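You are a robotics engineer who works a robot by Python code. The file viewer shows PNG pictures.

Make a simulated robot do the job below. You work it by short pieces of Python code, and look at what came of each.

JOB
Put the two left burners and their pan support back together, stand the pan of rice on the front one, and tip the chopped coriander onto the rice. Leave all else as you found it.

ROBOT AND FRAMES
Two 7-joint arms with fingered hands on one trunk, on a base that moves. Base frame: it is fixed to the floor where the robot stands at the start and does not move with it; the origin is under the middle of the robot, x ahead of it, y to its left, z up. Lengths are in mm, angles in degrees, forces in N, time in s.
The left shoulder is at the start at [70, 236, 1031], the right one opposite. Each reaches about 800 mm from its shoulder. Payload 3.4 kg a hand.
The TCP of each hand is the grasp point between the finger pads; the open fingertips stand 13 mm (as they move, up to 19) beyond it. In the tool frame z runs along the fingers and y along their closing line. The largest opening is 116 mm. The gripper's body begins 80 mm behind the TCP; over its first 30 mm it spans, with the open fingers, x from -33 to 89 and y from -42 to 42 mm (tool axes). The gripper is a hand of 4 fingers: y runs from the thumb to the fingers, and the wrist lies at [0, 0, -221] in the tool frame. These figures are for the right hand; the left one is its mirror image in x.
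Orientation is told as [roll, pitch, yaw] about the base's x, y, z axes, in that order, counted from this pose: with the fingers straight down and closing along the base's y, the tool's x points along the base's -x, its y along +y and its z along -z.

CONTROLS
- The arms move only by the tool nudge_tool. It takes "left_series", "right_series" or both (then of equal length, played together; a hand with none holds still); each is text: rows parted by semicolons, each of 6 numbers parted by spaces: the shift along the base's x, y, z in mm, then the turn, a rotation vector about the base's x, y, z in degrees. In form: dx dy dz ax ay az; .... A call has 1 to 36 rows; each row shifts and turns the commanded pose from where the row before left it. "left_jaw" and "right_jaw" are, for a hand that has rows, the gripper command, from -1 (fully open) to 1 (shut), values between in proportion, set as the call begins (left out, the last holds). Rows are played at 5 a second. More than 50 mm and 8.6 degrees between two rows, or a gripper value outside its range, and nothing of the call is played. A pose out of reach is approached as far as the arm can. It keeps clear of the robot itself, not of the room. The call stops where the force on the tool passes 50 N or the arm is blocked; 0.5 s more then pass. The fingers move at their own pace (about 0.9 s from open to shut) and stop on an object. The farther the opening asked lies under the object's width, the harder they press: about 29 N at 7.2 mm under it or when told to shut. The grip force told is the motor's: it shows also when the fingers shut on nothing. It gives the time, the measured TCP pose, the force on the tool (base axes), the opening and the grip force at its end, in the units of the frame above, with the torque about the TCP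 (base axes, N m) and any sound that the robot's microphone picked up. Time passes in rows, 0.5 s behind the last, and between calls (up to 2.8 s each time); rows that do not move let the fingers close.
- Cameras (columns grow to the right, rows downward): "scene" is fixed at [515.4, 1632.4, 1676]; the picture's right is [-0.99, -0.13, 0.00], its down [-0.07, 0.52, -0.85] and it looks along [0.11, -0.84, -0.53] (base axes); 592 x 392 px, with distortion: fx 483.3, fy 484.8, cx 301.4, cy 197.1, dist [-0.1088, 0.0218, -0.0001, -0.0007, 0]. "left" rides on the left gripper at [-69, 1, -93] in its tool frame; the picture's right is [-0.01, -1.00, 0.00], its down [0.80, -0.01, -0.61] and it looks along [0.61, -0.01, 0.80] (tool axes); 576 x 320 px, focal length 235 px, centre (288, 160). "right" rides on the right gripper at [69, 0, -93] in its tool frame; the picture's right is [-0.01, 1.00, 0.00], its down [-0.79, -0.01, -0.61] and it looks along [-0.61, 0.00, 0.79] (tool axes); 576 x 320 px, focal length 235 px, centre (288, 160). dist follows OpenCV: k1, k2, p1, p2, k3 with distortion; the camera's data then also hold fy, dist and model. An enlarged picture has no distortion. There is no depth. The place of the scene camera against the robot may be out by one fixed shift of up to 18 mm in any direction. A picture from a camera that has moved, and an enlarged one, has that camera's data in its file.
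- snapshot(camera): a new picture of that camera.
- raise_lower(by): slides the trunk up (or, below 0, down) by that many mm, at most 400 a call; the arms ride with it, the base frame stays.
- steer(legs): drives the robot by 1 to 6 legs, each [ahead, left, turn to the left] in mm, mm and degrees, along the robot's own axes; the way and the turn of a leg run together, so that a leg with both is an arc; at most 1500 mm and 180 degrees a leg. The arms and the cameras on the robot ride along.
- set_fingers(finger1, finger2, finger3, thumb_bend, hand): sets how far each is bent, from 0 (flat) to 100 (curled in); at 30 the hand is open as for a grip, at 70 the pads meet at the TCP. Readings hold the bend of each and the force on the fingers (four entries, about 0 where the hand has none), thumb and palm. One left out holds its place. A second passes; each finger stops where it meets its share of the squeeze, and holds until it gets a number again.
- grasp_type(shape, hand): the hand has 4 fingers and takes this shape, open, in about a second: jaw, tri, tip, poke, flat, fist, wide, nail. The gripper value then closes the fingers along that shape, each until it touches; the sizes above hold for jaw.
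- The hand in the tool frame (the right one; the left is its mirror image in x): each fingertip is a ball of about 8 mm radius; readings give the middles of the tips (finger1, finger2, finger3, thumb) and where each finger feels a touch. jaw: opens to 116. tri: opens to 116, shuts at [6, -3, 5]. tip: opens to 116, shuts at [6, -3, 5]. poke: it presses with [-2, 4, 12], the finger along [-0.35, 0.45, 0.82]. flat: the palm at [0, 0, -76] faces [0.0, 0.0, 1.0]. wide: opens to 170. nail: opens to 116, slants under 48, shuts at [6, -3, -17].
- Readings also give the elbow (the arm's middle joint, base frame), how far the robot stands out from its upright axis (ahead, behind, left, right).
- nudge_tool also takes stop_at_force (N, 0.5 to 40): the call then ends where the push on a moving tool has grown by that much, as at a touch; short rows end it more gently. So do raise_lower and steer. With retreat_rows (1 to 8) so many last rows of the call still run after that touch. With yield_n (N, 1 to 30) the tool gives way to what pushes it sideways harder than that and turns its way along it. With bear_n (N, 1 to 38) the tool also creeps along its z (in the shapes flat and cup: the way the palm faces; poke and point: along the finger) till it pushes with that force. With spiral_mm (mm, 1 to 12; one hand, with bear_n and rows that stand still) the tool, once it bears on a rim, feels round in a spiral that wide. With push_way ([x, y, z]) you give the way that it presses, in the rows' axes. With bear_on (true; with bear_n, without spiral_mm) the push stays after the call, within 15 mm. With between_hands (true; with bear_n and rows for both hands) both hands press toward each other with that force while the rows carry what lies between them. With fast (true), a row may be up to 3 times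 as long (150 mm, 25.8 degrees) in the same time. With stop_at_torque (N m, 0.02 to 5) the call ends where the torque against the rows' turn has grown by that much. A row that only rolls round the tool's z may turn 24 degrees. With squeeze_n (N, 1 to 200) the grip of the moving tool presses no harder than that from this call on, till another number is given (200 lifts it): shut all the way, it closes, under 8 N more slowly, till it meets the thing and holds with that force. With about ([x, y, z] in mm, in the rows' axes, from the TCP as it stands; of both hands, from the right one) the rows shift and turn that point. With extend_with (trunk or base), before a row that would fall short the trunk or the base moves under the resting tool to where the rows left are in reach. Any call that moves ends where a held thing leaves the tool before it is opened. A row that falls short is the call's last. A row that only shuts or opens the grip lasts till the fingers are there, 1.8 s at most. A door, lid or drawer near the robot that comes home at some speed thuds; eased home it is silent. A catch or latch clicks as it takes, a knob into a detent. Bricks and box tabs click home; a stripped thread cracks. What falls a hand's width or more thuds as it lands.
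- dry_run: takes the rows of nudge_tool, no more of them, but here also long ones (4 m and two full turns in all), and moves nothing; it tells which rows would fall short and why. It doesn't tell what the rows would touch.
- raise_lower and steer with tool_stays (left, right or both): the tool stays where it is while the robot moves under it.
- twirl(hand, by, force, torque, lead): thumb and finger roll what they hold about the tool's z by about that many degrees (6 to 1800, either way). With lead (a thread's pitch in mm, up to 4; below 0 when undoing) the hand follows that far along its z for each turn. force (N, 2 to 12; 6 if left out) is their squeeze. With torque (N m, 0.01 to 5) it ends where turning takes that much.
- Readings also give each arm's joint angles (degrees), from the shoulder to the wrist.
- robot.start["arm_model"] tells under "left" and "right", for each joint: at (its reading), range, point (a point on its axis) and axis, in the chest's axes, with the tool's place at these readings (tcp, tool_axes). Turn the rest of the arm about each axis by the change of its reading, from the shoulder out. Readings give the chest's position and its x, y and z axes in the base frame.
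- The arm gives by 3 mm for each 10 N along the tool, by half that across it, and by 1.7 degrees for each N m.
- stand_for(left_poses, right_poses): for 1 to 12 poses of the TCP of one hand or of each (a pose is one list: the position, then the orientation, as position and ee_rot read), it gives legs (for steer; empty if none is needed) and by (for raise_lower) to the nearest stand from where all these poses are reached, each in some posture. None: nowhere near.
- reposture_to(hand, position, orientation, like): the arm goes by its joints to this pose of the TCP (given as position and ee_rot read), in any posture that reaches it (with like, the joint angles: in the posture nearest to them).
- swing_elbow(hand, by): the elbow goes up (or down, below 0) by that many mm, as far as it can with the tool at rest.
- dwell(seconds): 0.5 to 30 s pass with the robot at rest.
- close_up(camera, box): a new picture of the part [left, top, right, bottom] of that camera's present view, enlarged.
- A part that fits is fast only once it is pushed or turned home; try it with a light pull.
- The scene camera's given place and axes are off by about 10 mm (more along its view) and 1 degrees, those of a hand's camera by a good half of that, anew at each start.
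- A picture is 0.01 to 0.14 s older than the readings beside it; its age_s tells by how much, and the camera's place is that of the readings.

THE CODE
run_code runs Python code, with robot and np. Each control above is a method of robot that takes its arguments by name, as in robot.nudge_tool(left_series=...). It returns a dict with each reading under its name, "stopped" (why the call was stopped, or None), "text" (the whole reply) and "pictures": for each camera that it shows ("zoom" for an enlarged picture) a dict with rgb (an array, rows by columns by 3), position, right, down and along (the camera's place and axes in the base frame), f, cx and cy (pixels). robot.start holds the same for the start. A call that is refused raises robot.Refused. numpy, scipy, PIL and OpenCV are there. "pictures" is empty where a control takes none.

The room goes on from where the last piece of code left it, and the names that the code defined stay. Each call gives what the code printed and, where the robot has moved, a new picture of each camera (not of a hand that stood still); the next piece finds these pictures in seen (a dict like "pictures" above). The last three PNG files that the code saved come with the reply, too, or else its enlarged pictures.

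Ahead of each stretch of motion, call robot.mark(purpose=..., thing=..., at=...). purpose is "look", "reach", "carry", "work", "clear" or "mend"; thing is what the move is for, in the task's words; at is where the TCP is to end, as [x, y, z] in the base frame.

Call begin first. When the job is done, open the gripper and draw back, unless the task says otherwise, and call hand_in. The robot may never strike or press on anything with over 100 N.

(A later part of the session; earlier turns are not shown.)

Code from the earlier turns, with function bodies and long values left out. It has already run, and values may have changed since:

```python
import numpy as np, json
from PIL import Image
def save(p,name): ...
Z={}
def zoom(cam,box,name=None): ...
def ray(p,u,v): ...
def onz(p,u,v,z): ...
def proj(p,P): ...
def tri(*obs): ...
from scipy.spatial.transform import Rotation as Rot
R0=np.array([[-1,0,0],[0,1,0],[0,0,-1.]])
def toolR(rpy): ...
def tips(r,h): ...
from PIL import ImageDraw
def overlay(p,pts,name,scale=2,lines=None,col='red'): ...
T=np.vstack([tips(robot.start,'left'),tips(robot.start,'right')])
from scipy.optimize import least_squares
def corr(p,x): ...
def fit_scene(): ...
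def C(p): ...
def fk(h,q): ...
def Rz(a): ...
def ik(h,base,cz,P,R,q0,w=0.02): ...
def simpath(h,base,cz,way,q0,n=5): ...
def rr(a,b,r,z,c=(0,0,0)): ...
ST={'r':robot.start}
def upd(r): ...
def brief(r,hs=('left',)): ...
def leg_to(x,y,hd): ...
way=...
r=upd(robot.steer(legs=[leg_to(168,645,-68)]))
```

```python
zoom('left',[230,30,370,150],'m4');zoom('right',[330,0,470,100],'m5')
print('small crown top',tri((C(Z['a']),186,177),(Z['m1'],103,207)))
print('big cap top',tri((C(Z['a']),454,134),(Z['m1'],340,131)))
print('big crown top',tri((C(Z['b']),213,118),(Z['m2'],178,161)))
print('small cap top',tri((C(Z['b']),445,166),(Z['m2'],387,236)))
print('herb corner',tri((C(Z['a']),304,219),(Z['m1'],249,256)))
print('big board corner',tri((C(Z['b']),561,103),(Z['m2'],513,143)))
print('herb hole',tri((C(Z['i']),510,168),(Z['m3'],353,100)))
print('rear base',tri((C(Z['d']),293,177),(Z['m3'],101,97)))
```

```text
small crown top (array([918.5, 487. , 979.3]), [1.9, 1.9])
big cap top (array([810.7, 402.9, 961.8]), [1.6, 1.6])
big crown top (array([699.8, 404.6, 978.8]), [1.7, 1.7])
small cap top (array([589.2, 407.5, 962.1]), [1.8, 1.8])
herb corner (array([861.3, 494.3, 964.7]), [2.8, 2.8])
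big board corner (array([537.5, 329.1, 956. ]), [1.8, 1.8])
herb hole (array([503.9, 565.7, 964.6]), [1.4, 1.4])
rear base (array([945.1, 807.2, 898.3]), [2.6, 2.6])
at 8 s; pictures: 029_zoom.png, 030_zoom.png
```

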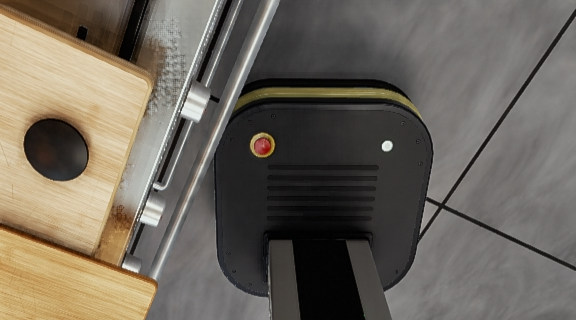

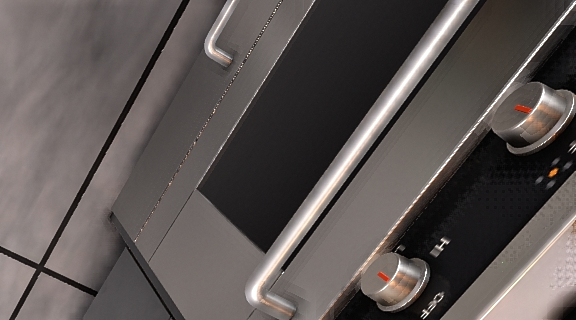

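```python
def circ(c,r,n=48,z=None):
    t=np.linspace(0,2*np.pi,n+1); return np.c_[c[0]+r*np.cos(t),c[1]+r*np.sin(t),np.full(n+1,c[2] if z is None else z)]
def sph(p,c,r):
    d=np.array(c)-p['position']; D=np.linalg.norm(d); d/=D; a=np.cross(d,[0.3,0.2,1]);a/=np.linalg.norm(a);b=np.cross(d,a)
    t=np.linspace(0,2*np.pi,40); rr_=r*np.sqrt(1-(r/D)**2); cc=np.array(c)-d*r*r/D
    return cc+rr_*(np.outer(np.cos(t),a)+np.outer(np.sin(t),b))
TL=tips(ST['r'],'left')
za=zoom('left',[90,85,250,205],'ta'); zb=zoom('left',[340,85,500,205],'tb')
overlay(za,TL,'o1.png',lines=[sph(za,t,8) for t in TL]); overlay(zb,TL,'o2.png',lines=[sph(zb,t,8) for t in TL])
Rt=toolR(ST['r']['left_ee_rot']); print(Rt.T@(za['position']-ST['r']['left_position']), np.round(Rt.T@za['right'],3).tolist(),np.round(Rt.T@za['along'],3).tolist())
print([proj(za,t) for t in TL],[proj(zb,t) for t in TL],za['f'])
```

```text
[-67.8   0.2 -93.7] [-0.012, -1.0, 0.004] [0.608, -0.004, 0.794]
[array([216.4,  74.5]), array([283.1, 240.6]), array([914.3, 243. ]), array([979. ,  82.8])] [array([-450.3,   74.5]), array([-383.6,  240.6]), array([247.6, 243. ]), array([312.3,  82.8])] 626.1
at 8 s; pictures: o1.png, o2.png
```

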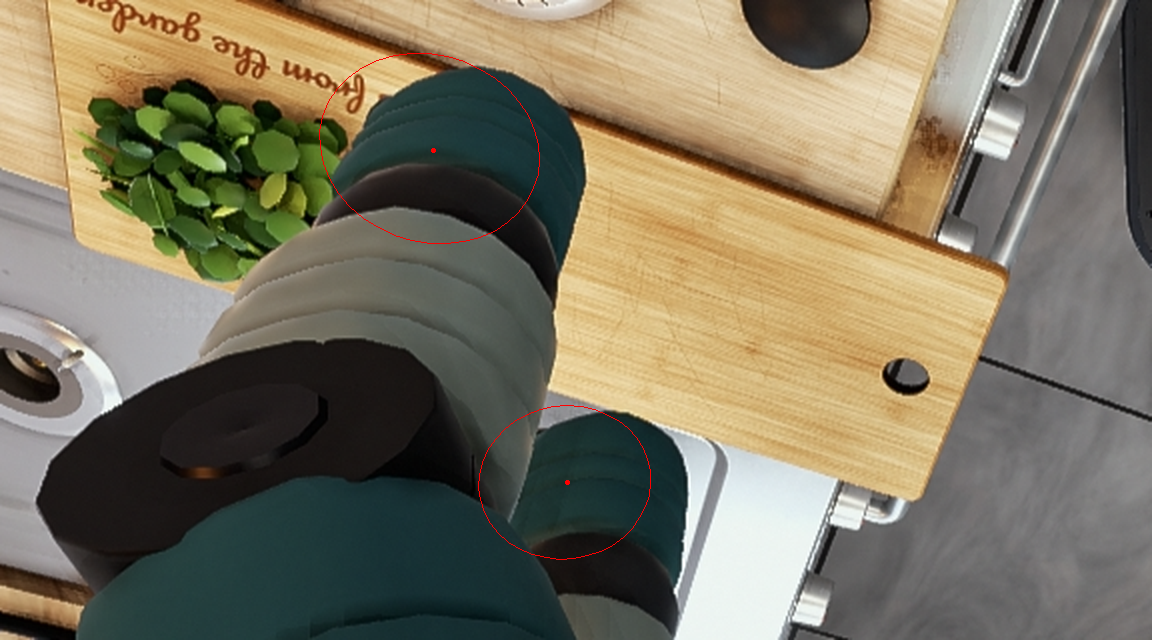

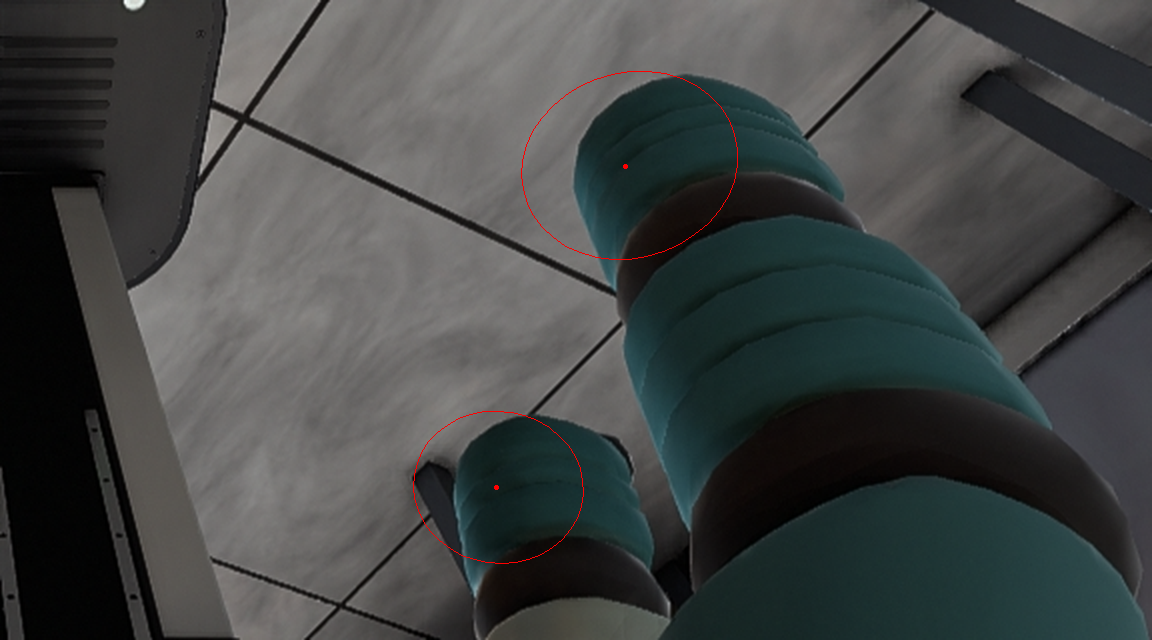

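```python
from scipy.spatial.transform import Slerp
def pose(h,r=None):
    r=r or ST['r']; return np.array(r[h+'_position'],float),toolR(r[h+'_ee_rot'])
def plan(p0,R0_,way,step=42,astep=7.5,rad=40,n=None,ease=True):
    # way: list of (P, rpy or matrix or None); rounded corners, eased ends
    Ps=[np.array(p0,float)];Rs=[R0_]
    for P,o in way:
        Ps.append(np.array(P,float)); Rs.append(Rs[-1] if o is None else (toolR(o) if np.ndim(o)==1 else o))
    cost=[max(np.linalg.norm(Ps[i+1]-Ps[i])/step,np.degrees(Rot.from_matrix(Rs[i+1]@Rs[i].T).magnitude())/astep,1e-3) for i in range(len(way))]
    s=np.r_[0,np.cumsum(cost)]; sl=Slerp(s,Rot.from_matrix(Rs)); Ps=np.array(Ps)
    def lin(t): return np.array([np.interp(t,s,Ps[:,k]) for k in range(3)])
    def pos(t):
        for i in range(1,len(s)-1):
            a=min(rad/max(np.linalg.norm(Ps[i]-Ps[i-1]),1e-6),0.5)*cost[i-1]; b=min(rad/max(np.linalg.norm(Ps[i+1]-Ps[i]),1e-6),0.5)*cost[i]
            if s[i]-a<t<s[i]+b:
                u=(t-(s[i]-a))/(a+b); return (1-u)**2*lin(s[i]-a)+2*u*(1-u)*Ps[i]+u*u*lin(s[i]+b)
        return lin(t)
    if n is None: n=int(np.ceil(s[-1]+(1.4 if ease else 0)))
    w=np.ones(n)
    if ease and n>=3:
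        w[0]=0.5; w[-1]=0.35
        if n>=5: w[-2]=0.75
    ts=np.r_[0,np.cumsum(w)]/w.sum()*s[-1]; ts[-1]=s[-1]
    pp=[pos(t) for t in ts]; RR=sl(np.clip(ts,0,s[-1])).as_matrix()
    return np.array([np.r_[pp[i+1]-pp[i],Rot.from_matrix(RR[i+1]@RR[i].T).as_rotvec(degrees=True)] for i in range(n)])
def txt(rows): return '; '.join(' '.join('%.2f'%x for x in r) for r in rows)
def jawv(op): return float(np.clip(1-2*op/116,-1,1))
def move(h,way,op=None,dry=False,step=42,astep=7.5,rad=40,ease=True,quiet=False,**kw):
    p,R=pose(h); rows=plan(p,R,way,step,astep,rad,ease=ease)
    a={h+'_series':txt(rows)}
    if dry:
        r=robot.dry_run(**a); print(len(rows),r['text']); return r
    if op is not None: a[h+'_jaw']=jawv(op)
    r=upd(robot.nudge_tool(**a,**kw))
    if not quiet: brief(r,(h,))
    return r
way=[((760,400,1230),(0,0,-25)),((918,485,1090),(0,0,0))]
move('left',way,dry=True)
move('left',way+[((918,485,965),None),((918,485,1010),None),((945,807,1010),None),((945,807,915),None)],dry=True)
```

```text
15 every row is in reach
left fingertips at the last pose, as now bent (base frame): [[937.0, 554.0, 1087.0], [899.0, 554.0, 1087.0], [899.0, 422.0, 1086.0], [937.0, 422.0, 1086.0]]
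29 every row is in reach
left fingertips at the last pose, as now bent (base frame): [[964.0, 876.0, 911.0], [926.0, 876.0, 911.0], [927.0, 744.0, 911.0], [965.0, 744.0, 911.0]]
at 8 s; pictures: scene
```

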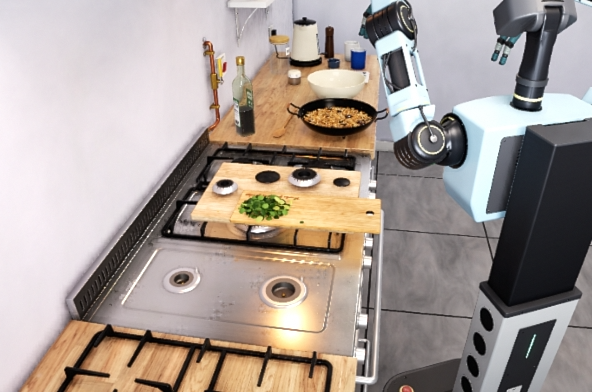

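```python
r=move('left',way,op=86); print(r['left_fingertips'])
P2=dict(seen)
zoom('left',[200,0,380,100],'n1');zoom('left',[200,60,380,200],'n2')
```

```text
t 11.7 stopped: None base [164.9, 647.4, -66.7] chest [166.8, 647.5, 1217.1]
left [917.7, 487.9, 1091.9] [0.1, -0.3, 0.0] F [0.4, -0.2, -0.2] M [0.01, 0.01, -0.01] open 85.4 grip 0.2 
   q [126.4, 69.2, -126.0, 49.6, -80.1, 96.6, -46.2] elb [679.0, 677.8, 1276.0] ff [0.0, 0.0, 0.0, 0.0, 0.0, 0.0] bend [40.0, 40.0, 41.0, 40.0]
extra {"left joints allow a turn about the tool's z of": [120.0, -220.0]}
[[-18.5, 50.3, 4.4], [19.2, 51.3, 5.1], [19.5, -49.8, 4.3], [-18.8, -50.5, 5.0]]
at 12 s; pictures: scene, left, 037_zoom.png, 038_zoom.png
```

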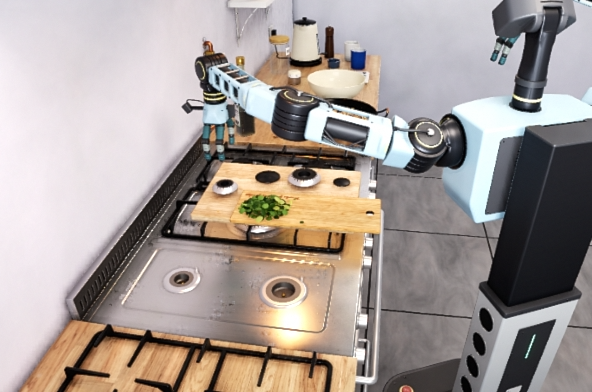

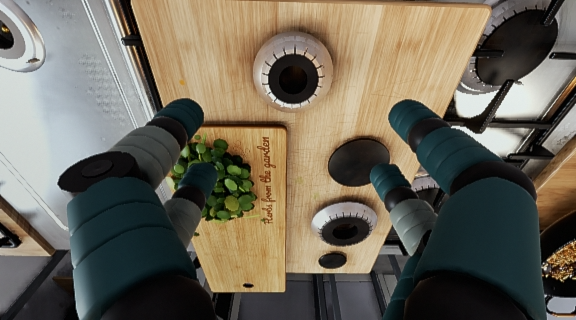

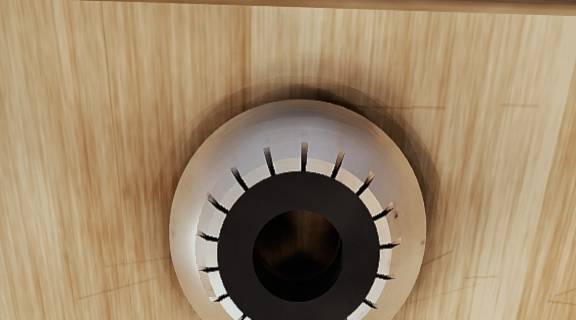

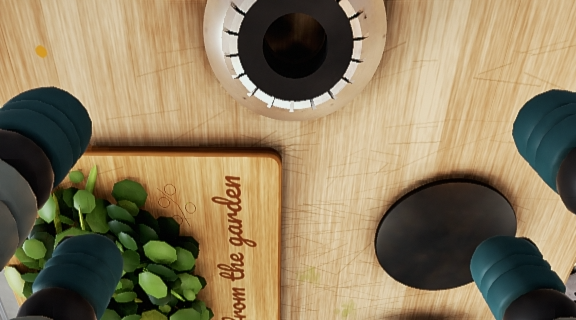

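```python
R2=ST['r']
zoom('left',[230,25,356,115],'p_sc');zoom('left',[290,130,420,280],'p_oth');zoom('left',[0,0,126,80],'p_rb');zoom('scene',[170,110,265,173],'p_f')
for k in ['p_sc','p_oth','p_rb']: save(Z[k],k+'.png')
```

```text
at 12 s; pictures: p_sc.png, p_oth.png, p_rb.png
```

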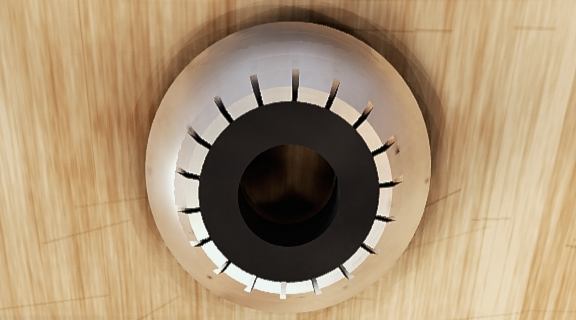

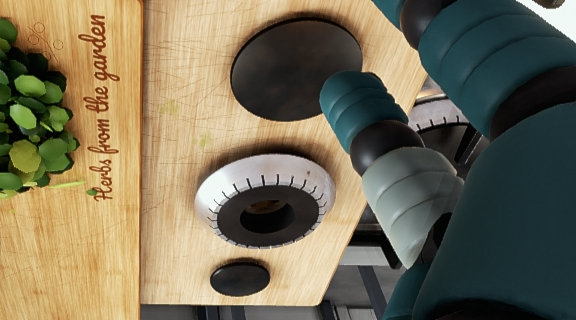

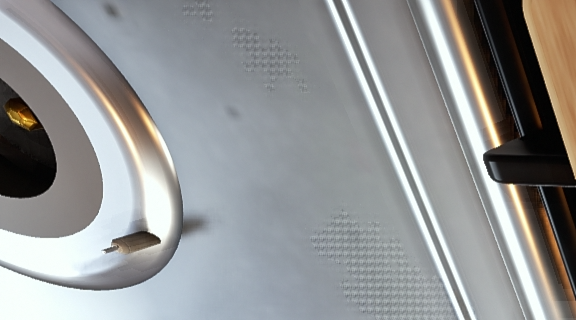

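```python
T2=tips(R2,'left'); zc=C(Z['p_f'])
overlay(zc,T2,'o1.png',lines=[sph(zc,t,8) for t in T2]); print([proj(zc,t) for t in T2])
```

```text
[array([250.3, 299.4]), array([334.6, 307. ]), array([395.7, 203.4]), array([315.3, 199.7])]
at 12 s; pictures: o1.png
```

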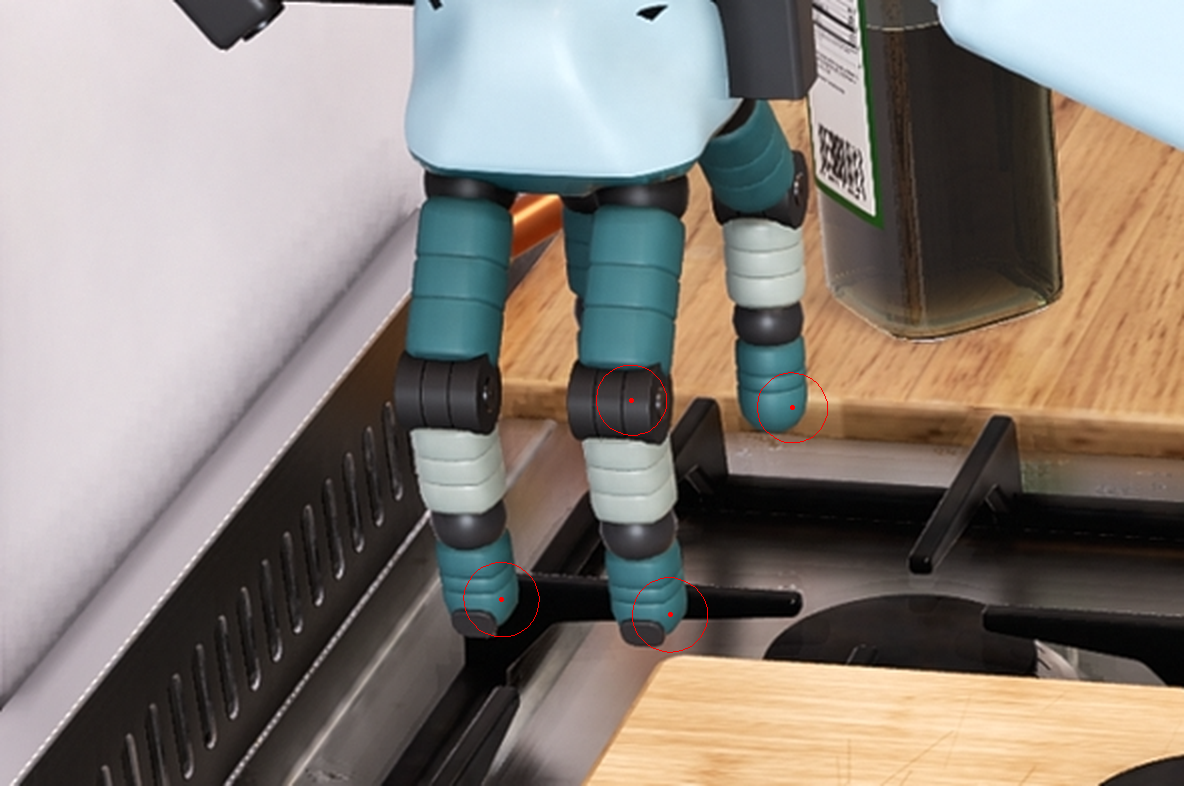

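```python
from scipy.ndimage import map_coordinates, gaussian_filter
def projN(p,P):
    P=np.atleast_2d(P)-np.array(p['position']); w=P@np.array(p['along']); x=P@np.array(p['right'])/w; y=P@np.array(p['down'])/w
    return np.c_[p['cx']+p['f']*x,p['cy']+p.get('fy',p['f'])*y]
def onzN(p,uv,z):
    uv=np.atleast_2d(uv); d=np.array(p['along'])+np.outer((uv[:,0]-p['cx'])/p['f'],p['right'])+np.outer((uv[:,1]-p['cy'])/p.get('fy',p['f']),p['down'])
    o=np.array(p['position']); return o+d*((z-o[2])/d[:,2])[:,None]
def edgefit(p,uvc,z,r,search=(10,5,3),sign=0,arc=None,n=72,c=None):
    g=gaussian_filter(p['rgb'].astype(float),(1,1,0)); H,W=g.shape[:2]
    c=onzN(p,uvc,z)[0] if c is None else np.array([c[0],c[1],z],float)
    t=np.linspace(0,2*np.pi,n,endpoint=False) if arc is None else np.radians(np.linspace(arc[0],arc[1],n))
    for S in search:
        U=np.c_[np.cos(t),np.sin(t),0*t]; a=projN(p,c+r*U); tg=projN(p,c+r*np.c_[np.cos(t+.01),np.sin(t+.01),0*t])-a
        nr=np.c_[tg[:,1],-tg[:,0]]; nr/=np.linalg.norm(nr,axis=1)[:,None]; nr*=np.sign(((projN(p,c+1.02*r*U)-a)*nr).sum(1))[:,None]
        s=np.arange(-S,S+.01,.25); pts=[]
        for ai,ni in zip(a,nr):
            q=ai+np.outer(s,ni)
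            if q[:,0].min()<1 or q[:,1].min()<1 or q[:,0].max()>W-2 or q[:,1].max()>H-2: continue
            v=np.stack([map_coordinates(g[...,k],[q[:,1],q[:,0]],order=1) for k in range(3)],1); dv=np.gradient(v,axis=0)
            m=np.linalg.norm(dv,axis=1) if sign==0 else sign*dv.sum(1)
            k=np.argmax(m)
            if m[k]>0.5 and 0<k<len(s)-1: pts.append(q[k])
        pts=np.array(pts); X=onzN(p,pts,z)
        f=least_squares(lambda x:np.hypot(X[:,0]-x[0],X[:,1]-x[1])-x[2],[c[0],c[1],r],loss='cauchy',f_scale=0.3)
        c=np.array([f.x[0],f.x[1],z]); r=f.x[2]
    keep=np.abs(f.fun)<0.7
    return pts[keep],c,r
def ccorr(p,x):
    q=dict(p); A=np.array([p['right'],p['down'],p['along']]).T; R=Rot.from_rotvec(A@x[3:6],degrees=True).as_matrix()
    q['position']=np.array(p['position'])+A@x[:3]
    for k in ('right','down','along'): q[k]=R@np.array(p[k])
    return q
PIC={} # name: (cam, group)
for k in 'a b c d e f g h i fing base p_f'.split(): PIC[k]=('scene',None)
for k in 'l1 l2 l3'.split(): PIC[k]=('left','L0')
for k in 'r1 r2'.split(): PIC[k]=('right','R0')
for k in 'm1 m2 m3 m4 ta tb'.split(): PIC[k]=('left','L1')
for k in 'n1 n2 p_sc p_oth p_rb'.split(): PIC[k]=('left','L2')
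CIR={} # name: [part,z,r]
PART={'sc':[918.5,487],'bc':[700,405],'bcap':[811,403],'scap':[589,407],'rb':[945,807],'fb':[696,813]}
CIR={'sc_top':['sc',979,21],'sc_hole':['sc',979,11.5],'sc_rim':['sc',968,35.5],'bc_top':['bc',979,33],'bc_hole':['bc',979,18],'bc_rim':['bc',968,47.5],
 'bcap':['bcap',961,36],'scap':['scap',961,25],'rb_ring':['rb',899,29],'rb_hole':['rb',899,18.5],'fb_ring':['fb',899,41],'fb_hole':['fb',899,27.5]}
COBS=[]
def addc(pk,cn,uv,sign=0,arc=None,search=(10,5,3),r=None,useC=None):
    p=Z[pk] if PIC[pk][0]!='scene' else C(Z[pk])
    if useC is not None: p=useC
    pts,c,r=edgefit(p,uv,CIR[cn][1],r or CIR[cn][2],sign=sign,arc=arc,search=search,c=None if uv is not None else PART[CIR[cn][0]])
    print(pk,cn,len(pts),c,round(r,1)); COBS.append((pk,cn,pts))
addc('a','sc_top',(186,177),1);addc('m1','sc_top',(103,207),1);addc('p_sc','sc_top',(288,192),1)
addc('p_sc','sc_rim',(288,168),0,search=(8,4,2));addc('m1','sc_rim',(120,199),0,arc=(-120,120),search=(6,3,2));addc('a','sc_rim',(187,198),0,arc=(10,200),search=(6,3,2))
addc('b','bc_top',(213,118),1);addc('m2','bc_top',(178,161),1);addc('p_oth','bc_top',(267,216),1)
addc('m2','bc_rim',(188,152),0,search=(6,3,2));addc('b','bc_rim',(213,141),0,arc=(0,180),search=(6,3,2));addc('p_oth','bc_rim',(266,199),0,arc=(-100,100),search=(6,3,2))
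addc('a','bcap',(454,136),1);addc('m1','bcap',(342,130),1);addc('p_oth','bcap',(296,68),1)
addc('b','scap',(445,168),1);addc('m2','scap',(387,235),1);addc('p_oth','scap',(240,277),1)
addc('d','rb_ring',(293,178),1);addc('m3','rb_ring',(101,97),1,search=(4,3,2));addc('c','fb_ring',(302,218),1);addc('c','fb_hole',(302,216),1);addc('d','rb_hole',(293,177),1)
def sheet(keys,name,cols=2,extra=None):
    ims=[]
    for k in keys:
        im=Image.fromarray(Z[k]['rgb']).copy(); d=ImageDraw.Draw(im)
        for pk,cn,pts in COBS:
            if pk==k:
                for u,v in pts: d.ellipse([u-.7,v-.7,u+.7,v+.7],fill='red')
        ims.append(im)
    S=Image.new('RGB',(592*cols,393*((len(ims)+cols-1)//cols)))
    for i,im in enumerate(ims): S.paste(im,(592*(i%cols),393*(i//cols)))
    S.save(name)
sheet(['a','b','m1','m2'],'s1.png');sheet(['p_sc','p_oth','c','d','m3'],'s2.png')
```

```text
a sc_top 69 [921.2 484.3 979. ] 22.4
m1 sc_top 72 [916.1 487.4 979. ] 22.4
p_sc sc_top 72 [918.  484.4 979. ] 22.2
p_sc sc_rim 36 [922.4 484.5 968. ] 34.7
m1 sc_rim 50 [914.7 486.4 968. ] 36.9
a sc_rim 72 [920.3 487.2 968. ] 36.8
b bc_top 68 [701.7 404.7 979. ] 34.5
m2 bc_top 71 [697.4 406.  979. ] 34.3
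p_oth bc_top 61 [702.3 405.1 979. ] 33.9
m2 bc_rim 66 [697.1 405.7 968. ] 48.9
b bc_rim 72 [701.3 407.6 968. ] 48.9
p_oth bc_rim 69 [704.4 405.4 968. ] 47.9
a bcap 41 [812.5 401.8 961. ] 38.8
m1 bcap 71 [808.  404.2 961. ] 37.7
p_oth bcap 63 [811.3 402.7 961. ] 37.4
b scap 37 [591.1 407.1 961. ] 26.8
m2 scap 72 [587.3 407.9 961. ] 25.4
p_oth scap 32 [593.  407.4 961. ] 26.0
d rb_ring 72 [947.8 806.1 899. ] 29.6
m3 rb_ring 21 [939.8 806.6 899. ] 24.2
c fb_ring 72 [696.3 811.6 899. ] 41.6
c fb_hole 72 [696.3 811.6 899. ] 27.8
d rb_hole 70 [947.8 806.1 899. ] 18.9
at 12 s; pictures: s1.png, s2.png
```

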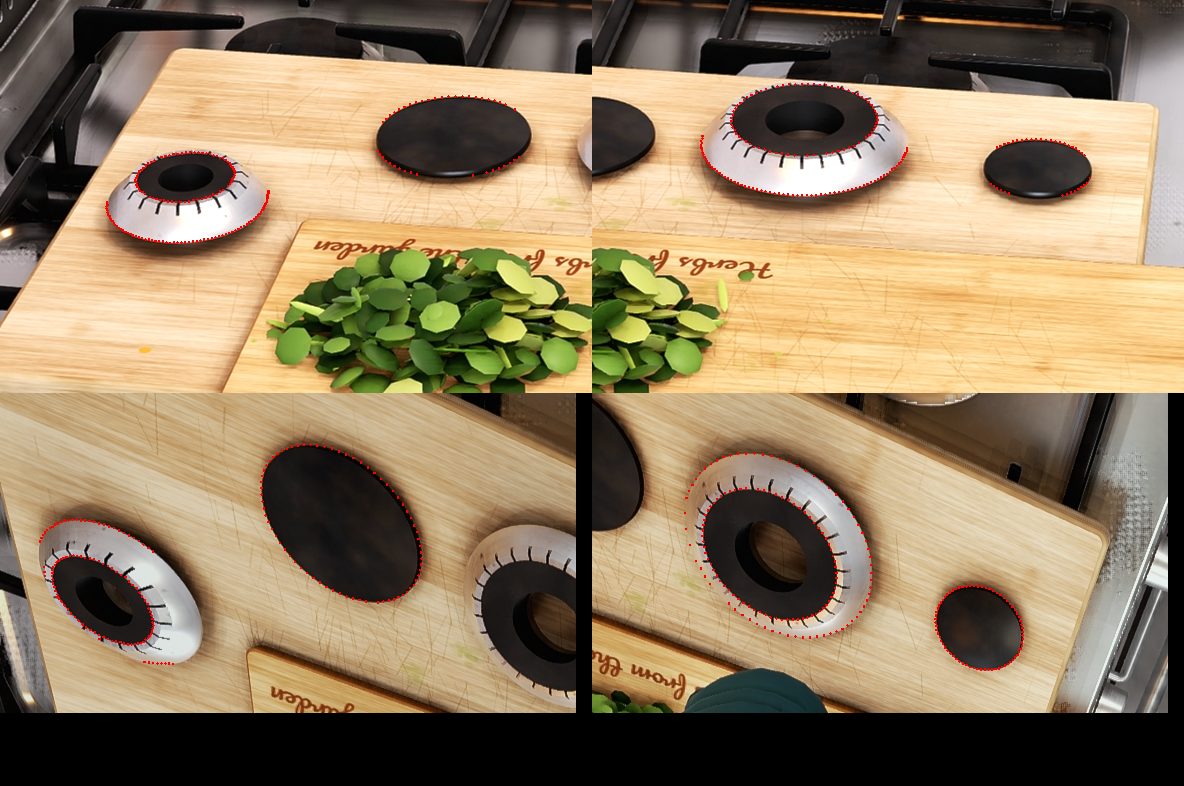

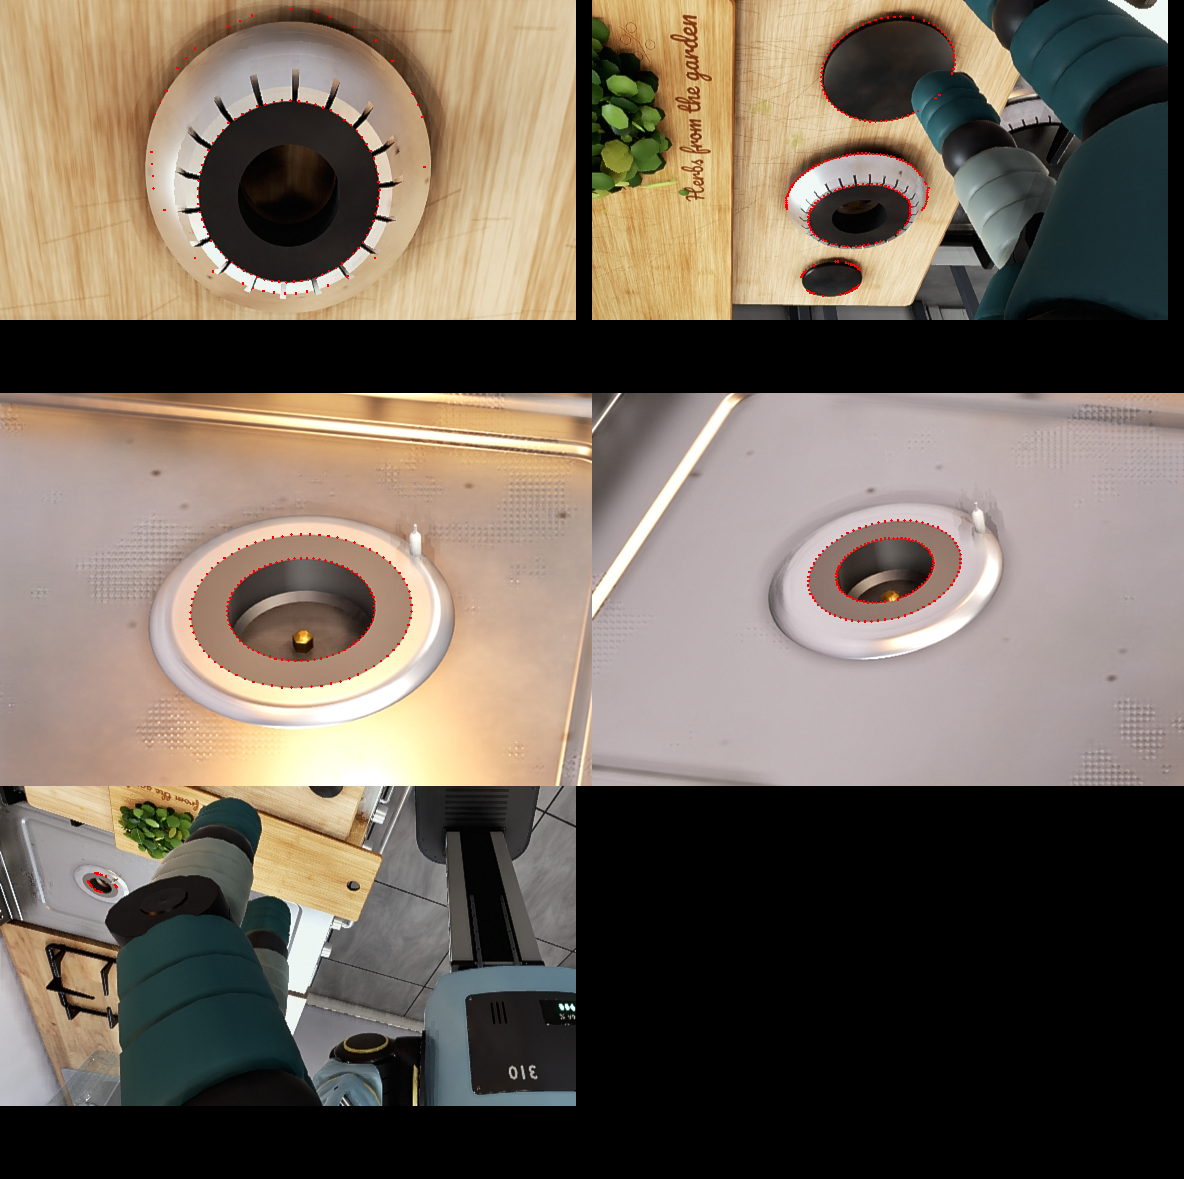

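```python
COBS=[o for o in COBS if (o[0],o[1]) not in [('p_sc','sc_rim'),('m3','rb_ring')]]
COBS.append(('p_sc','sc_rim',np.array([(292,21.5),(145.5,168),(431,172),(288,313)],float)))
addc('p_rb','rb_ring',None,1,arc=(170,330),search=(25,8,3));addc('p_rb','rb_hole',None,1,arc=(170,330),search=(25,8,3))
addc('ta','rb_ring',None,1,arc=(100,300),search=(10,5,3))
# known-point observations: (pic, P, uv, sigma, group of the robot pose)
KOBS=[('fing',T[0],(157.5,351.5),2,'L0'),('fing',T[1],(229.5,354.5),2,'L0'),('fing',T[5],(387.5,257),2,'R0'),('fing',T[4],(447.5,259),2,'R0'),('fing',T[6],(375,193),3,'R0'),('fing',T[7],(432,194),3,'R0'),
 ('p_f',T2[0],(239,299.5),2,'L2'),('p_f',T2[1],(323,304),2,'L2'),('p_f',T2[2],(386,199),2,'L2'),
 ('ta',TL[0],(240,79),3,'L1'),('ta',TL[1],(302,244),3,'L1'),('tb',TL[2],(267,245),3,'L1'),('tb',TL[3],(337,85),3,'L1')]
POBS=[('f','nh',(553,160),4),('l1','nh',(283,271),4),('r1','nh',(392,41),6),('f','fh',(46,134),4),('r1','fh',(290,300),3),('l3','led',(318,170),1.5),('base','led',(187,97),1.5),
 ('a','hc',(304,219),2),('m1','hc',(249,256),2),('n2','hc',(279,152),2),('i','hole',(510,168),1.5),('m3','hole',(353,100),1.5),('b','bbc',(561,103),2),('m2','bbc',(513,143),2),('p_oth','bbc',(319,304),2),
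 ('a','spot',(145,350),1),('n2','spot',(41,51),1)]
PTS={'nh':[456,-74,997],'fh':[826,-80,1000],'led':[137,-121,239],'hc':[861,494,965],'hole':[504,566,965],'bbc':[537,329,956],'spot':[900,580,955]}
CAMX={'scene':np.zeros(6),'left':np.zeros(6),'right':np.zeros(6)}; GX={}
def G(k):
    cam,g=PIC[k]; p=ccorr(Z[k],CAMX[cam])
    if g in GX: p=ccorr(p,GX[g])
    return p
def BA(verbose=True):
    groups=sorted({g for c,g in PIC.values() if g}); 
    for g in groups: GX.setdefault(g,np.zeros(6))
    pk=list(PART);ck=list(CIR);qk=list(PTS)
    x0=np.concatenate([CAMX[c] for c in CAMX]+[GX[g] for g in groups]+[PART[k] for k in pk]+[CIR[k][1:] for k in ck]+[PTS[k] for k in qk]).astype(float)
    def unpack(x):
        i=0
        for c in CAMX: CAMX[c]=x[i:i+6];i+=6
        for g in groups: GX[g]=x[i:i+6];i+=6
        for k in pk: PART[k]=list(x[i:i+2]);i+=2
        for k in ck: CIR[k][1:]=list(x[i:i+2]);i+=2
        for k in qk: PTS[k]=list(x[i:i+3]);i+=3
    def res(x):
        unpack(x); r=[]; used={o[0] for o in COBS}|{o[0] for o in KOBS}|{o[0] for o in POBS}; P={k:G(k) for k in used}
        r+=[CAMX['scene']/[14,14,18,1,1,1],CAMX['left']/[4,4,4,.6,.6,.6],CAMX['right']/[4,4,4,.6,.6,.6]]+[GX[g]/[.8,.8,.8,.12,.12,.12] for g in groups]
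        for k,cn,pts in COBS:
            part,z,rad=CIR[cn]; X=onzN(P[k],pts,z); r.append((np.hypot(X[:,0]-PART[part][0],X[:,1]-PART[part][1])-rad)/(0.35*np.sqrt(max(len(pts),6)/6)))
        for k,Pt,uv,s,g in KOBS: r.append((projN(P[k],Pt)[0]-uv)/s)
        for k,n,uv,s in POBS: r.append((projN(P[k],PTS[n])[0]-uv)/s)
        r.append((x-x0)*1e-2)
        if 'fb_ring' in CIR: r.append(np.array([CIR['fb_ring'][1]-CIR['rb_ring'][1],CIR['fb_hole'][1]-CIR['fb_ring'][1],CIR['rb_hole'][1]-CIR['rb_ring'][1]])/0.3)
        return np.concatenate(r)
    s=least_squares(res,x0,loss='soft_l1'); unpack(s.x)
    if verbose:
        print('cost',s.cost,{c:np.round(CAMX[c],2).tolist() for c in CAMX}); print({g:np.round(GX[g],2).tolist() for g in groups})
        print({k:np.round(v,1).tolist() for k,v in PART.items()}); print({k:np.round(v[1:],1).tolist() for k,v in CIR.items()}); print({k:np.round(v,1).tolist() for k,v in PTS.items()})
BA()
sheet(['p_rb','ta'],'s1.png')
```

```text
p_rb rb_ring 63 [942.1 808.6 899. ] 29.4
p_rb rb_hole 59 [942.1 808.7 899. ] 18.7
ta rb_ring 60 [943.2 812.2 899. ] 18.5
cost 275.54184248424144 {'scene': [-17.95, -10.68, 19.36, -0.75, -0.41, 0.46], 'left': [-3.61, 3.51, -1.07, 0.58, 0.47, -0.12], 'right': [-0.69, -3.74, 1.16, 0.67, -0.1, -0.19]}
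{'L0': [-0.07, 0.2, 0.11, -0.12, -0.01, 0.02], 'L1': [-2.24, -1.89, -0.21, 0.14, 0.18, -0.12], 'L2': [1.61, 1.1, 0.05, 0.01, -0.09, 0.07], 'R0': [-0.03, -0.11, 0.05, 0.02, -0.0, -0.01]}
{'sc': [915.6, 485.1], 'bc': [699.6, 404.0], 'bcap': [809.3, 402.3], 'scap': [590.1, 405.0], 'rb': [941.4, 804.5], 'fb': [695.1, 810.3]}
{'sc_top': [979.6, 22.2], 'sc_hole': [979.0, 11.5], 'sc_rim': [967.3, 36.4], 'bc_top': [978.2, 34.0], 'bc_hole': [979.0, 18.0], 'bc_rim': [966.0, 48.7], 'bcap': [961.0, 37.6], 'scap': [959.5, 25.8], 'rb_ring': [904.8, 28.8], 'rb_hole': [904.8, 18.5], 'fb_ring': [904.8, 40.8], 'fb_hole': [904.8, 27.2]}
{'nh': [452.9, -77.1, 991.5], 'fh': [821.2, -81.1, 992.4], 'led': [133.8, -129.1, 231.7], 'hc': [859.9, 491.2, 963.6], 'hole': [505.8, 560.5, 962.9], 'bbc': [539.1, 326.0, 953.3], 'spot': [906.1, 593.3, 958.4]}
at 12 s; pictures: s1.png
```

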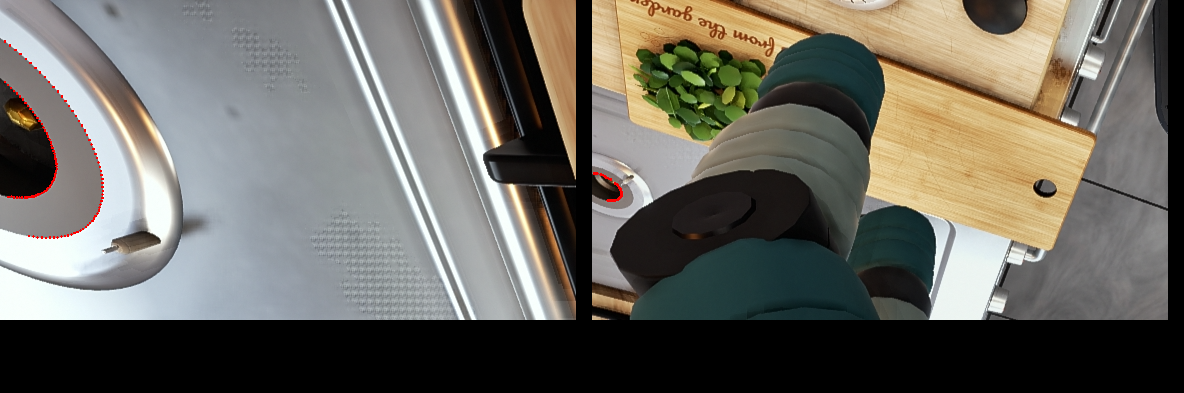

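```python
COBS=[(a,('rb_hole' if a=='ta' else b),c) for a,b,c in COBS]
BA()
for k,Pt,uv,s,g in KOBS: print(k,projN(G(k),Pt)[0]-uv)
for k,n,uv,s in POBS: print(k,n,projN(G(k),PTS[n])[0]-uv)
```

```text
cost 77.32705200539968 {'scene': [-12.95, -9.62, 12.75, -0.69, -0.57, 0.26], 'left': [-3.63, 1.07, -0.53, -0.14, 0.19, 0.12], 'right': [1.03, -3.1, 0.1, 0.48, 0.12, -0.17]}
{'L0': [0.03, 0.05, -0.0, -0.03, 0.01, 0.01], 'L1': [-0.8, -1.75, 0.1, -0.02, -0.02, 0.03], 'L2': [0.51, 1.68, -0.12, 0.06, 0.02, -0.03], 'R0': [0.04, -0.1, 0.0, 0.02, 0.0, -0.01]}
{'sc': [915.5, 486.6], 'bc': [698.7, 406.5], 'bcap': [808.3, 404.3], 'scap': [589.1, 408.5], 'rb': [940.3, 806.5], 'fb': [692.8, 810.8]}
{'sc_top': [980.5, 22.2], 'sc_hole': [979.0, 11.5], 'sc_rim': [968.1, 36.7], 'bc_top': [980.5, 34.1], 'bc_hole': [979.0, 18.0], 'bc_rim': [968.3, 48.7], 'bcap': [962.6, 37.7], 'scap': [963.0, 25.9], 'rb_ring': [903.8, 29.1], 'rb_hole': [903.8, 18.5], 'fb_ring': [903.8, 41.0], 'fb_hole': [903.8, 27.4]}
{'nh': [452.5, -73.3, 994.8], 'fh': [822.2, -77.4, 995.8], 'led': [133.5, -122.3, 241.9], 'hc': [859.5, 492.9, 965.0], 'hole': [504.5, 565.4, 967.2], 'bbc': [537.8, 330.0, 957.4], 'spot': [905.4, 594.6, 958.5]}
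fing [-1.1 -2.8]
fing [ 0.9 -2.2]
fing [-0.1 -2.5]
fing [ 1.2 -3.9]
fing [ 1.6 -2.6]
fing [ 3. -2.]
p_f [-0.1 -1.8]
p_f [1.  1.7]
p_f [0.3 1.7]
ta [ 0.5 -1.2]
ta [ 1.  -1.3]
tb [-1.9 -1.6]
tb [-3.5 -0.4]
f nh [-0.3 -0.7]
l1 nh [ 0.2 -0.4]
r1 nh [ 1.  -2.4]
f fh [-0.2 -0.6]
r1 fh [ 0.2 -0.5]
l3 led [0.1 0.7]
base led [-0.5  0.2]
a hc [0.2 2. ]
m1 hc [-1.7 -2.2]
n2 hc [-0.6  3. ]
i hole [-0.1 -0. ]
m3 hole [0.1 0. ]
b bbc [0.3 0. ]
m2 bbc [-0.4 -0.4]
p_oth bbc [-0.4  0.3]
a spot [-0.5  0.1]
n2 spot [0.2 0.4]
at 12 s; pictures: none, as the robot has not moved
```

```python
r=move('left',[((915.8,486.8,974),(0,0,0))],step=35)
zoom('left',[130,60,450,240],'q1')
PIC['q1']=('left','L3'); R3=r
overlay(G('q1'),[],'o1.png',lines=[circ(PART['sc']+[CIR['sc_top'][1]],CIR['sc_top'][2]),circ(PART['sc']+[CIR['sc_rim'][1]],CIR['sc_rim'][2])]+[sph(G('q1'),t,8) for t in tips(r,'left')])
```

```text
t 13.1 stopped: None base [164.9, 647.4, -66.7] chest [167.1, 647.4, 1217.1]
left [916.0, 485.3, 973.4] [-0.1, 0.4, 0.0] F [-0.8, 0.1, -0.7] M [0.0, -0.01, -0.02] open 85.4 grip 0.0 
   q [110.5, 72.3, -126.1, 53.5, -74.8, 80.7, -45.2] elb [681.4, 683.4, 1238.8] ff [0.1, 0.1, 0.0, 0.0, 0.0, 0.0] bend [40.0, 40.0, 41.0, 40.0]
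extra {"left joints allow a turn about the tool's z of": [120.0, -220.0]}
at 13 s; pictures: scene, left, o1.png
```

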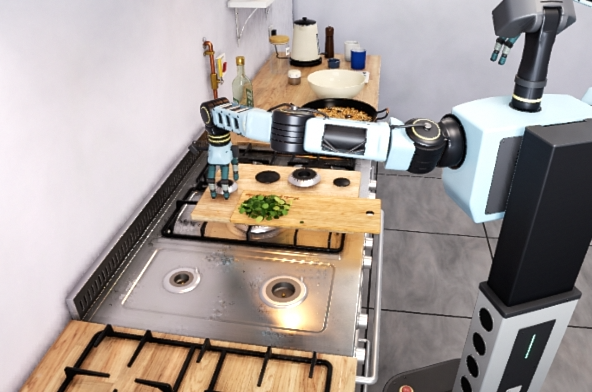

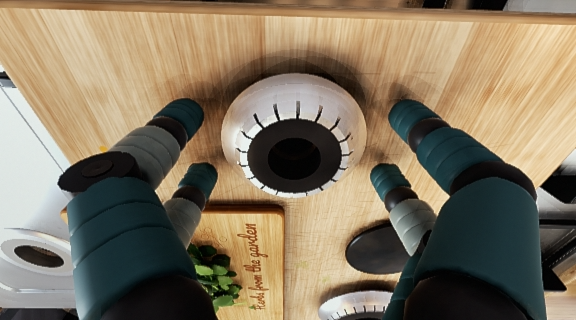

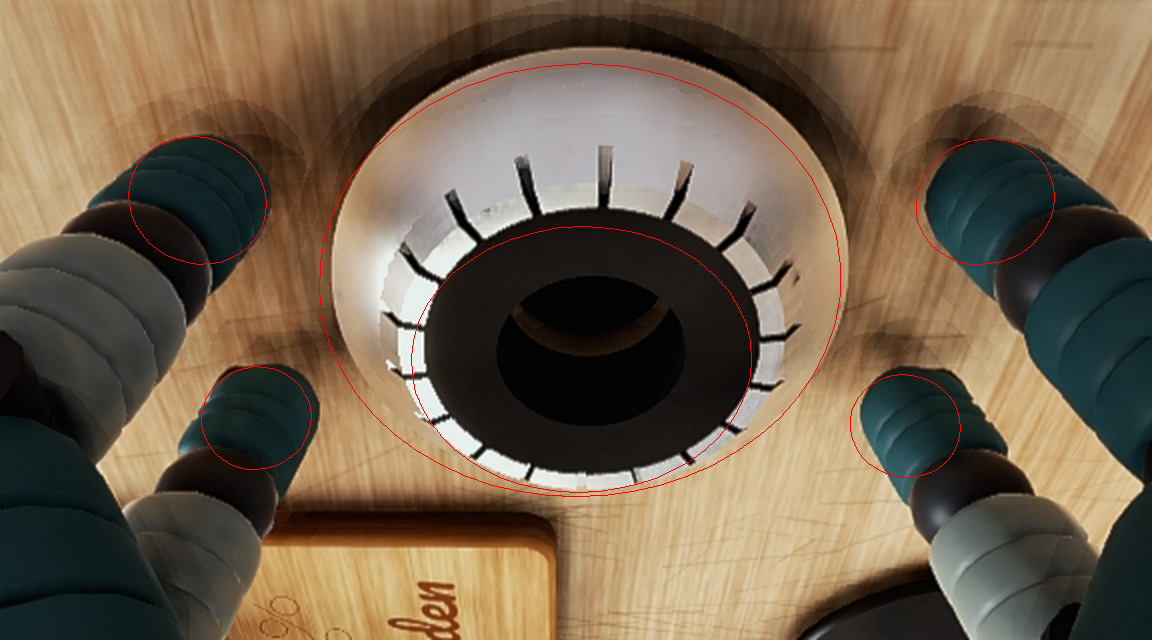

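```python
addc('q1','sc_top',(296,170),1,useC=G('q1')); CIR['sc_hole'][1]=980.5; addc('q1','sc_hole',(295,175),1,useC=G('q1'),search=(5,3,2))
addc('q1','sc_rim',None,-1,useC=G('q1'),arc=(-75,75),search=(14,5,3))
BA()
print(GX['L3'])
EST={}
def pose(h,r=None):
    if r is None and h in EST: return EST[h]
    r=r or ST['r']; return np.array(r[h+'_position'],float),toolR(r[h+'_ee_rot'])
def fuse(h,rows,r,gain=0.45):
    p,R=pose(h)
    for w in rows: p=p+w[:3]; R=Rot.from_rotvec(w[3:],degrees=True).as_matrix()@R
    pm,Rm=pose(h,r); e=Rot.from_matrix(Rm@R.T).as_rotvec(degrees=True)
    if r.get('stopped') or np.linalg.norm(pm-p)>5 or np.linalg.norm(e)>1.5: EST[h]=(pm,Rm)
    else: EST[h]=(p+gain*(pm-p),Rot.from_rotvec(gain*e,degrees=True).as_matrix()@R)
def rpy(R): return Rot.from_matrix(R@R0.T).as_euler('xyz',degrees=True)
def play(h,rows,op=None,quiet=False,**kw):
    rows=np.round(np.array(rows,float),2); a={h+'_series':txt(rows)}
    if op is not None: a[h+'_jaw']=jawv(op)
    r=robot.nudge_tool(**a,**kw); fuse(h,rows,r); upd(r)
    if not quiet: brief(r,(h,)); print('   est',EST[h][0],rpy(EST[h][1]))
    return r
def move(h,way,op=None,dry=False,step=42,astep=7.5,rad=40,ease=True,quiet=False,**kw):
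    p,R=pose(h); rows=plan(p,R,way,step,astep,rad,ease=ease)
    if dry:
        r=robot.dry_run(**{h+'_series':txt(rows)}); print(len(rows),r['text']); return r
    return play(h,rows,op,quiet,**kw)
EST['left']=(np.array([915.9,485.6,973.4]),toolR([-0.1,0.25,0]))
r=play('left',[[0]*6],op=0,squeeze_n=12); print(r['left_fingertips'])
zoom('left',[130,60,450,240],'q2')
```

```text
q1 sc_top 72 [918.6 485.3 980.5] 21.6
q1 sc_hole 71 [918.7 485.4 980.5] 12.2
q1 sc_rim 72 [918.2 485.3 968.1] 35.9
cost 79.71742069013247 {'scene': [-13.51, -9.42, 12.83, -0.68, -0.55, 0.26], 'left': [-3.99, 2.16, -0.79, -0.13, 0.2, 0.17], 'right': [1.14, -3.24, 0.02, 0.47, 0.14, -0.17]}
{'L0': [0.02, -0.02, -0.02, -0.02, 0.01, 0.0], 'L1': [-0.45, -2.81, 0.25, -0.0, -0.02, 0.03], 'L2': [1.18, 0.29, 0.23, 0.05, 0.04, -0.02], 'L3': [-0.47, 0.87, -0.59, -0.03, -0.02, -0.0], 'R0': [0.04, -0.1, 0.0, 0.01, 0.01, -0.01]}
{'sc': [915.6, 486.1], 'bc': [698.7, 406.2], 'bcap': [808.4, 403.8], 'scap': [589.1, 408.2], 'rb': [940.7, 806.0], 'fb': [693.0, 810.3]}
{'sc_top': [980.1, 22.2], 'sc_hole': [979.9, 12.6], 'sc_rim': [967.7, 36.7], 'bc_top': [980.3, 34.1], 'bc_hole': [979.0, 18.0], 'bc_rim': [968.0, 48.7], 'bcap': [962.3, 37.7], 'scap': [962.8, 25.9], 'rb_ring': [903.3, 29.1], 'rb_hole': [903.3, 18.5], 'fb_ring': [903.3, 41.1], 'fb_hole': [903.3, 27.4]}
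{'nh': [451.8, -73.3, 995.1], 'fh': [822.0, -77.2, 995.9], 'led': [133.1, -122.3, 242.1], 'hc': [859.7, 492.5, 964.7], 'hole': [504.6, 565.2, 967.0], 'bbc': [537.8, 329.7, 957.2], 'spot': [905.6, 594.2, 958.1]}
[-0.5  0.9 -0.6 -0.  -0.  -0. ]
t 14.7 stopped: None base [164.9, 647.4, -66.7] chest [166.8, 647.5, 1217.1]
left [915.3, 486.8, 972.8] [-0.1, 0.3, 0.0] F [0.5, 0.1, 0.9] M [0.0, 0.0, 0.01] open 57.8 grip 11.8 
   q [110.6, 72.3, -126.1, 53.6, -74.8, 80.7, -45.2] elb [681.4, 683.4, 1238.8] ff [9.4, 8.8, 8.9, 0.0, 8.7, 0.0] bend [49.0, 50.0, 50.0, 50.0]
extra {'left_mean force': [0.05, -0.32, 0.22], 'left_touch': [[-16.1, 33.7, 6.1], [15.8, 32.5, 6.6], [15.3, -31.8, 5.5], [-15.9, -31.9, 5.8]], 'right_mean force': [-0.13, -0.18, -0.03], "left joints allow a turn about the tool's z of": [120.0, -220.0]}
   est [915.6 486.1 973.1] [-0.1  0.3  0. ]
[[-19.0, 39.1, 5.2], [19.6, 37.2, 5.4], [19.0, -37.3, 5.6], [-18.6, -35.6, 3.6]]
at 15 s; pictures: scene, left, 048_zoom.png
```

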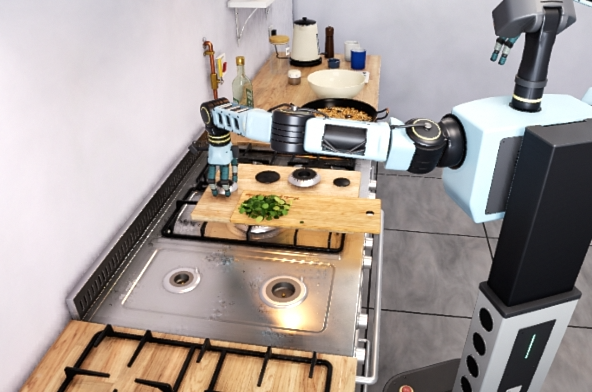

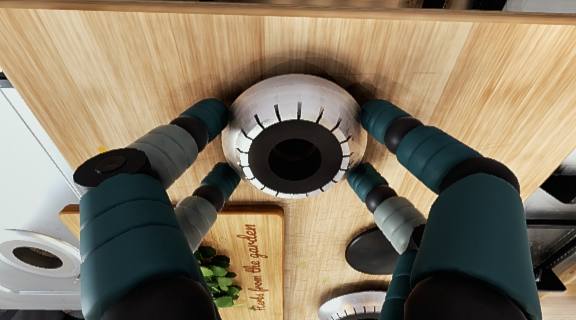

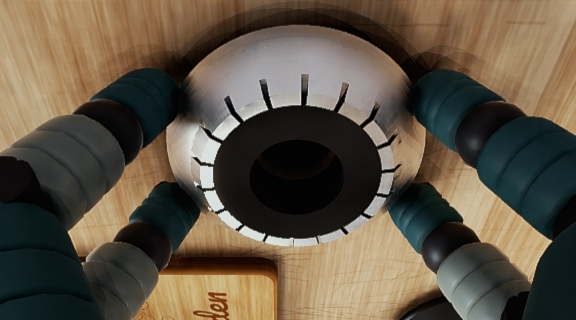

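```python
robot.mark(purpose='carry',thing='small burner crown',at=[941,806,912])
r=move('left',[((915.6,486.5,1015),(0,0,0)),((915,700,1012),None),((917,785,990),None)],rad=30); print(r['left_touch'])
zoom('left',[190,0,370,100],'s1');zoom('left',[130,60,450,240],'s2'); PIC['s1']=PIC['s2']=('left','L4')
```

```text
t 15.9 stopped: stopped in row 4 (left hand): the held thing left the tool; the commanded pose is now the measured one base [164.9, 647.6, -66.7] chest [165.4, 643.6, 1217.7]
left [917.4, 504.3, 1011.8] [0.3, 0.0, 0.0] F [0.7, -0.7, -0.5] M [0.07, 0.0, 0.0] open 15.5 grip 0.1 
   q [117.5, 77.0, -123.5, 57.6, -81.6, 87.6, -44.5] elb [681.1, 701.9, 1240.5] ff [0.1, 0.0, 0.0, 0.0, 0.0, 0.0] bend [66.0, 66.0, 67.0, 64.0]
extra {"left joints allow a turn about the tool's z of": [120.0, -210.0], 'stopped in row 4 (left hand)': 'the held thing left the tool; the commanded pose is now the measured one'}
   est [ 917.4  504.3 1011.8] [0.3 0.  0. ]
Traceback (most recent call last):
  File "code25", line 2, in <module>
    r=move('left',[((915.6,486.5,1015),(0,0,0)),((915,700,1012),None),((917,785,990),None)],rad=30); print(r['left_touch'])
                                                                                                           ~^^^^^^^^^^^^^^
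KeyError: 'left_touch'
at 16 s; pictures: scene, right, left
```

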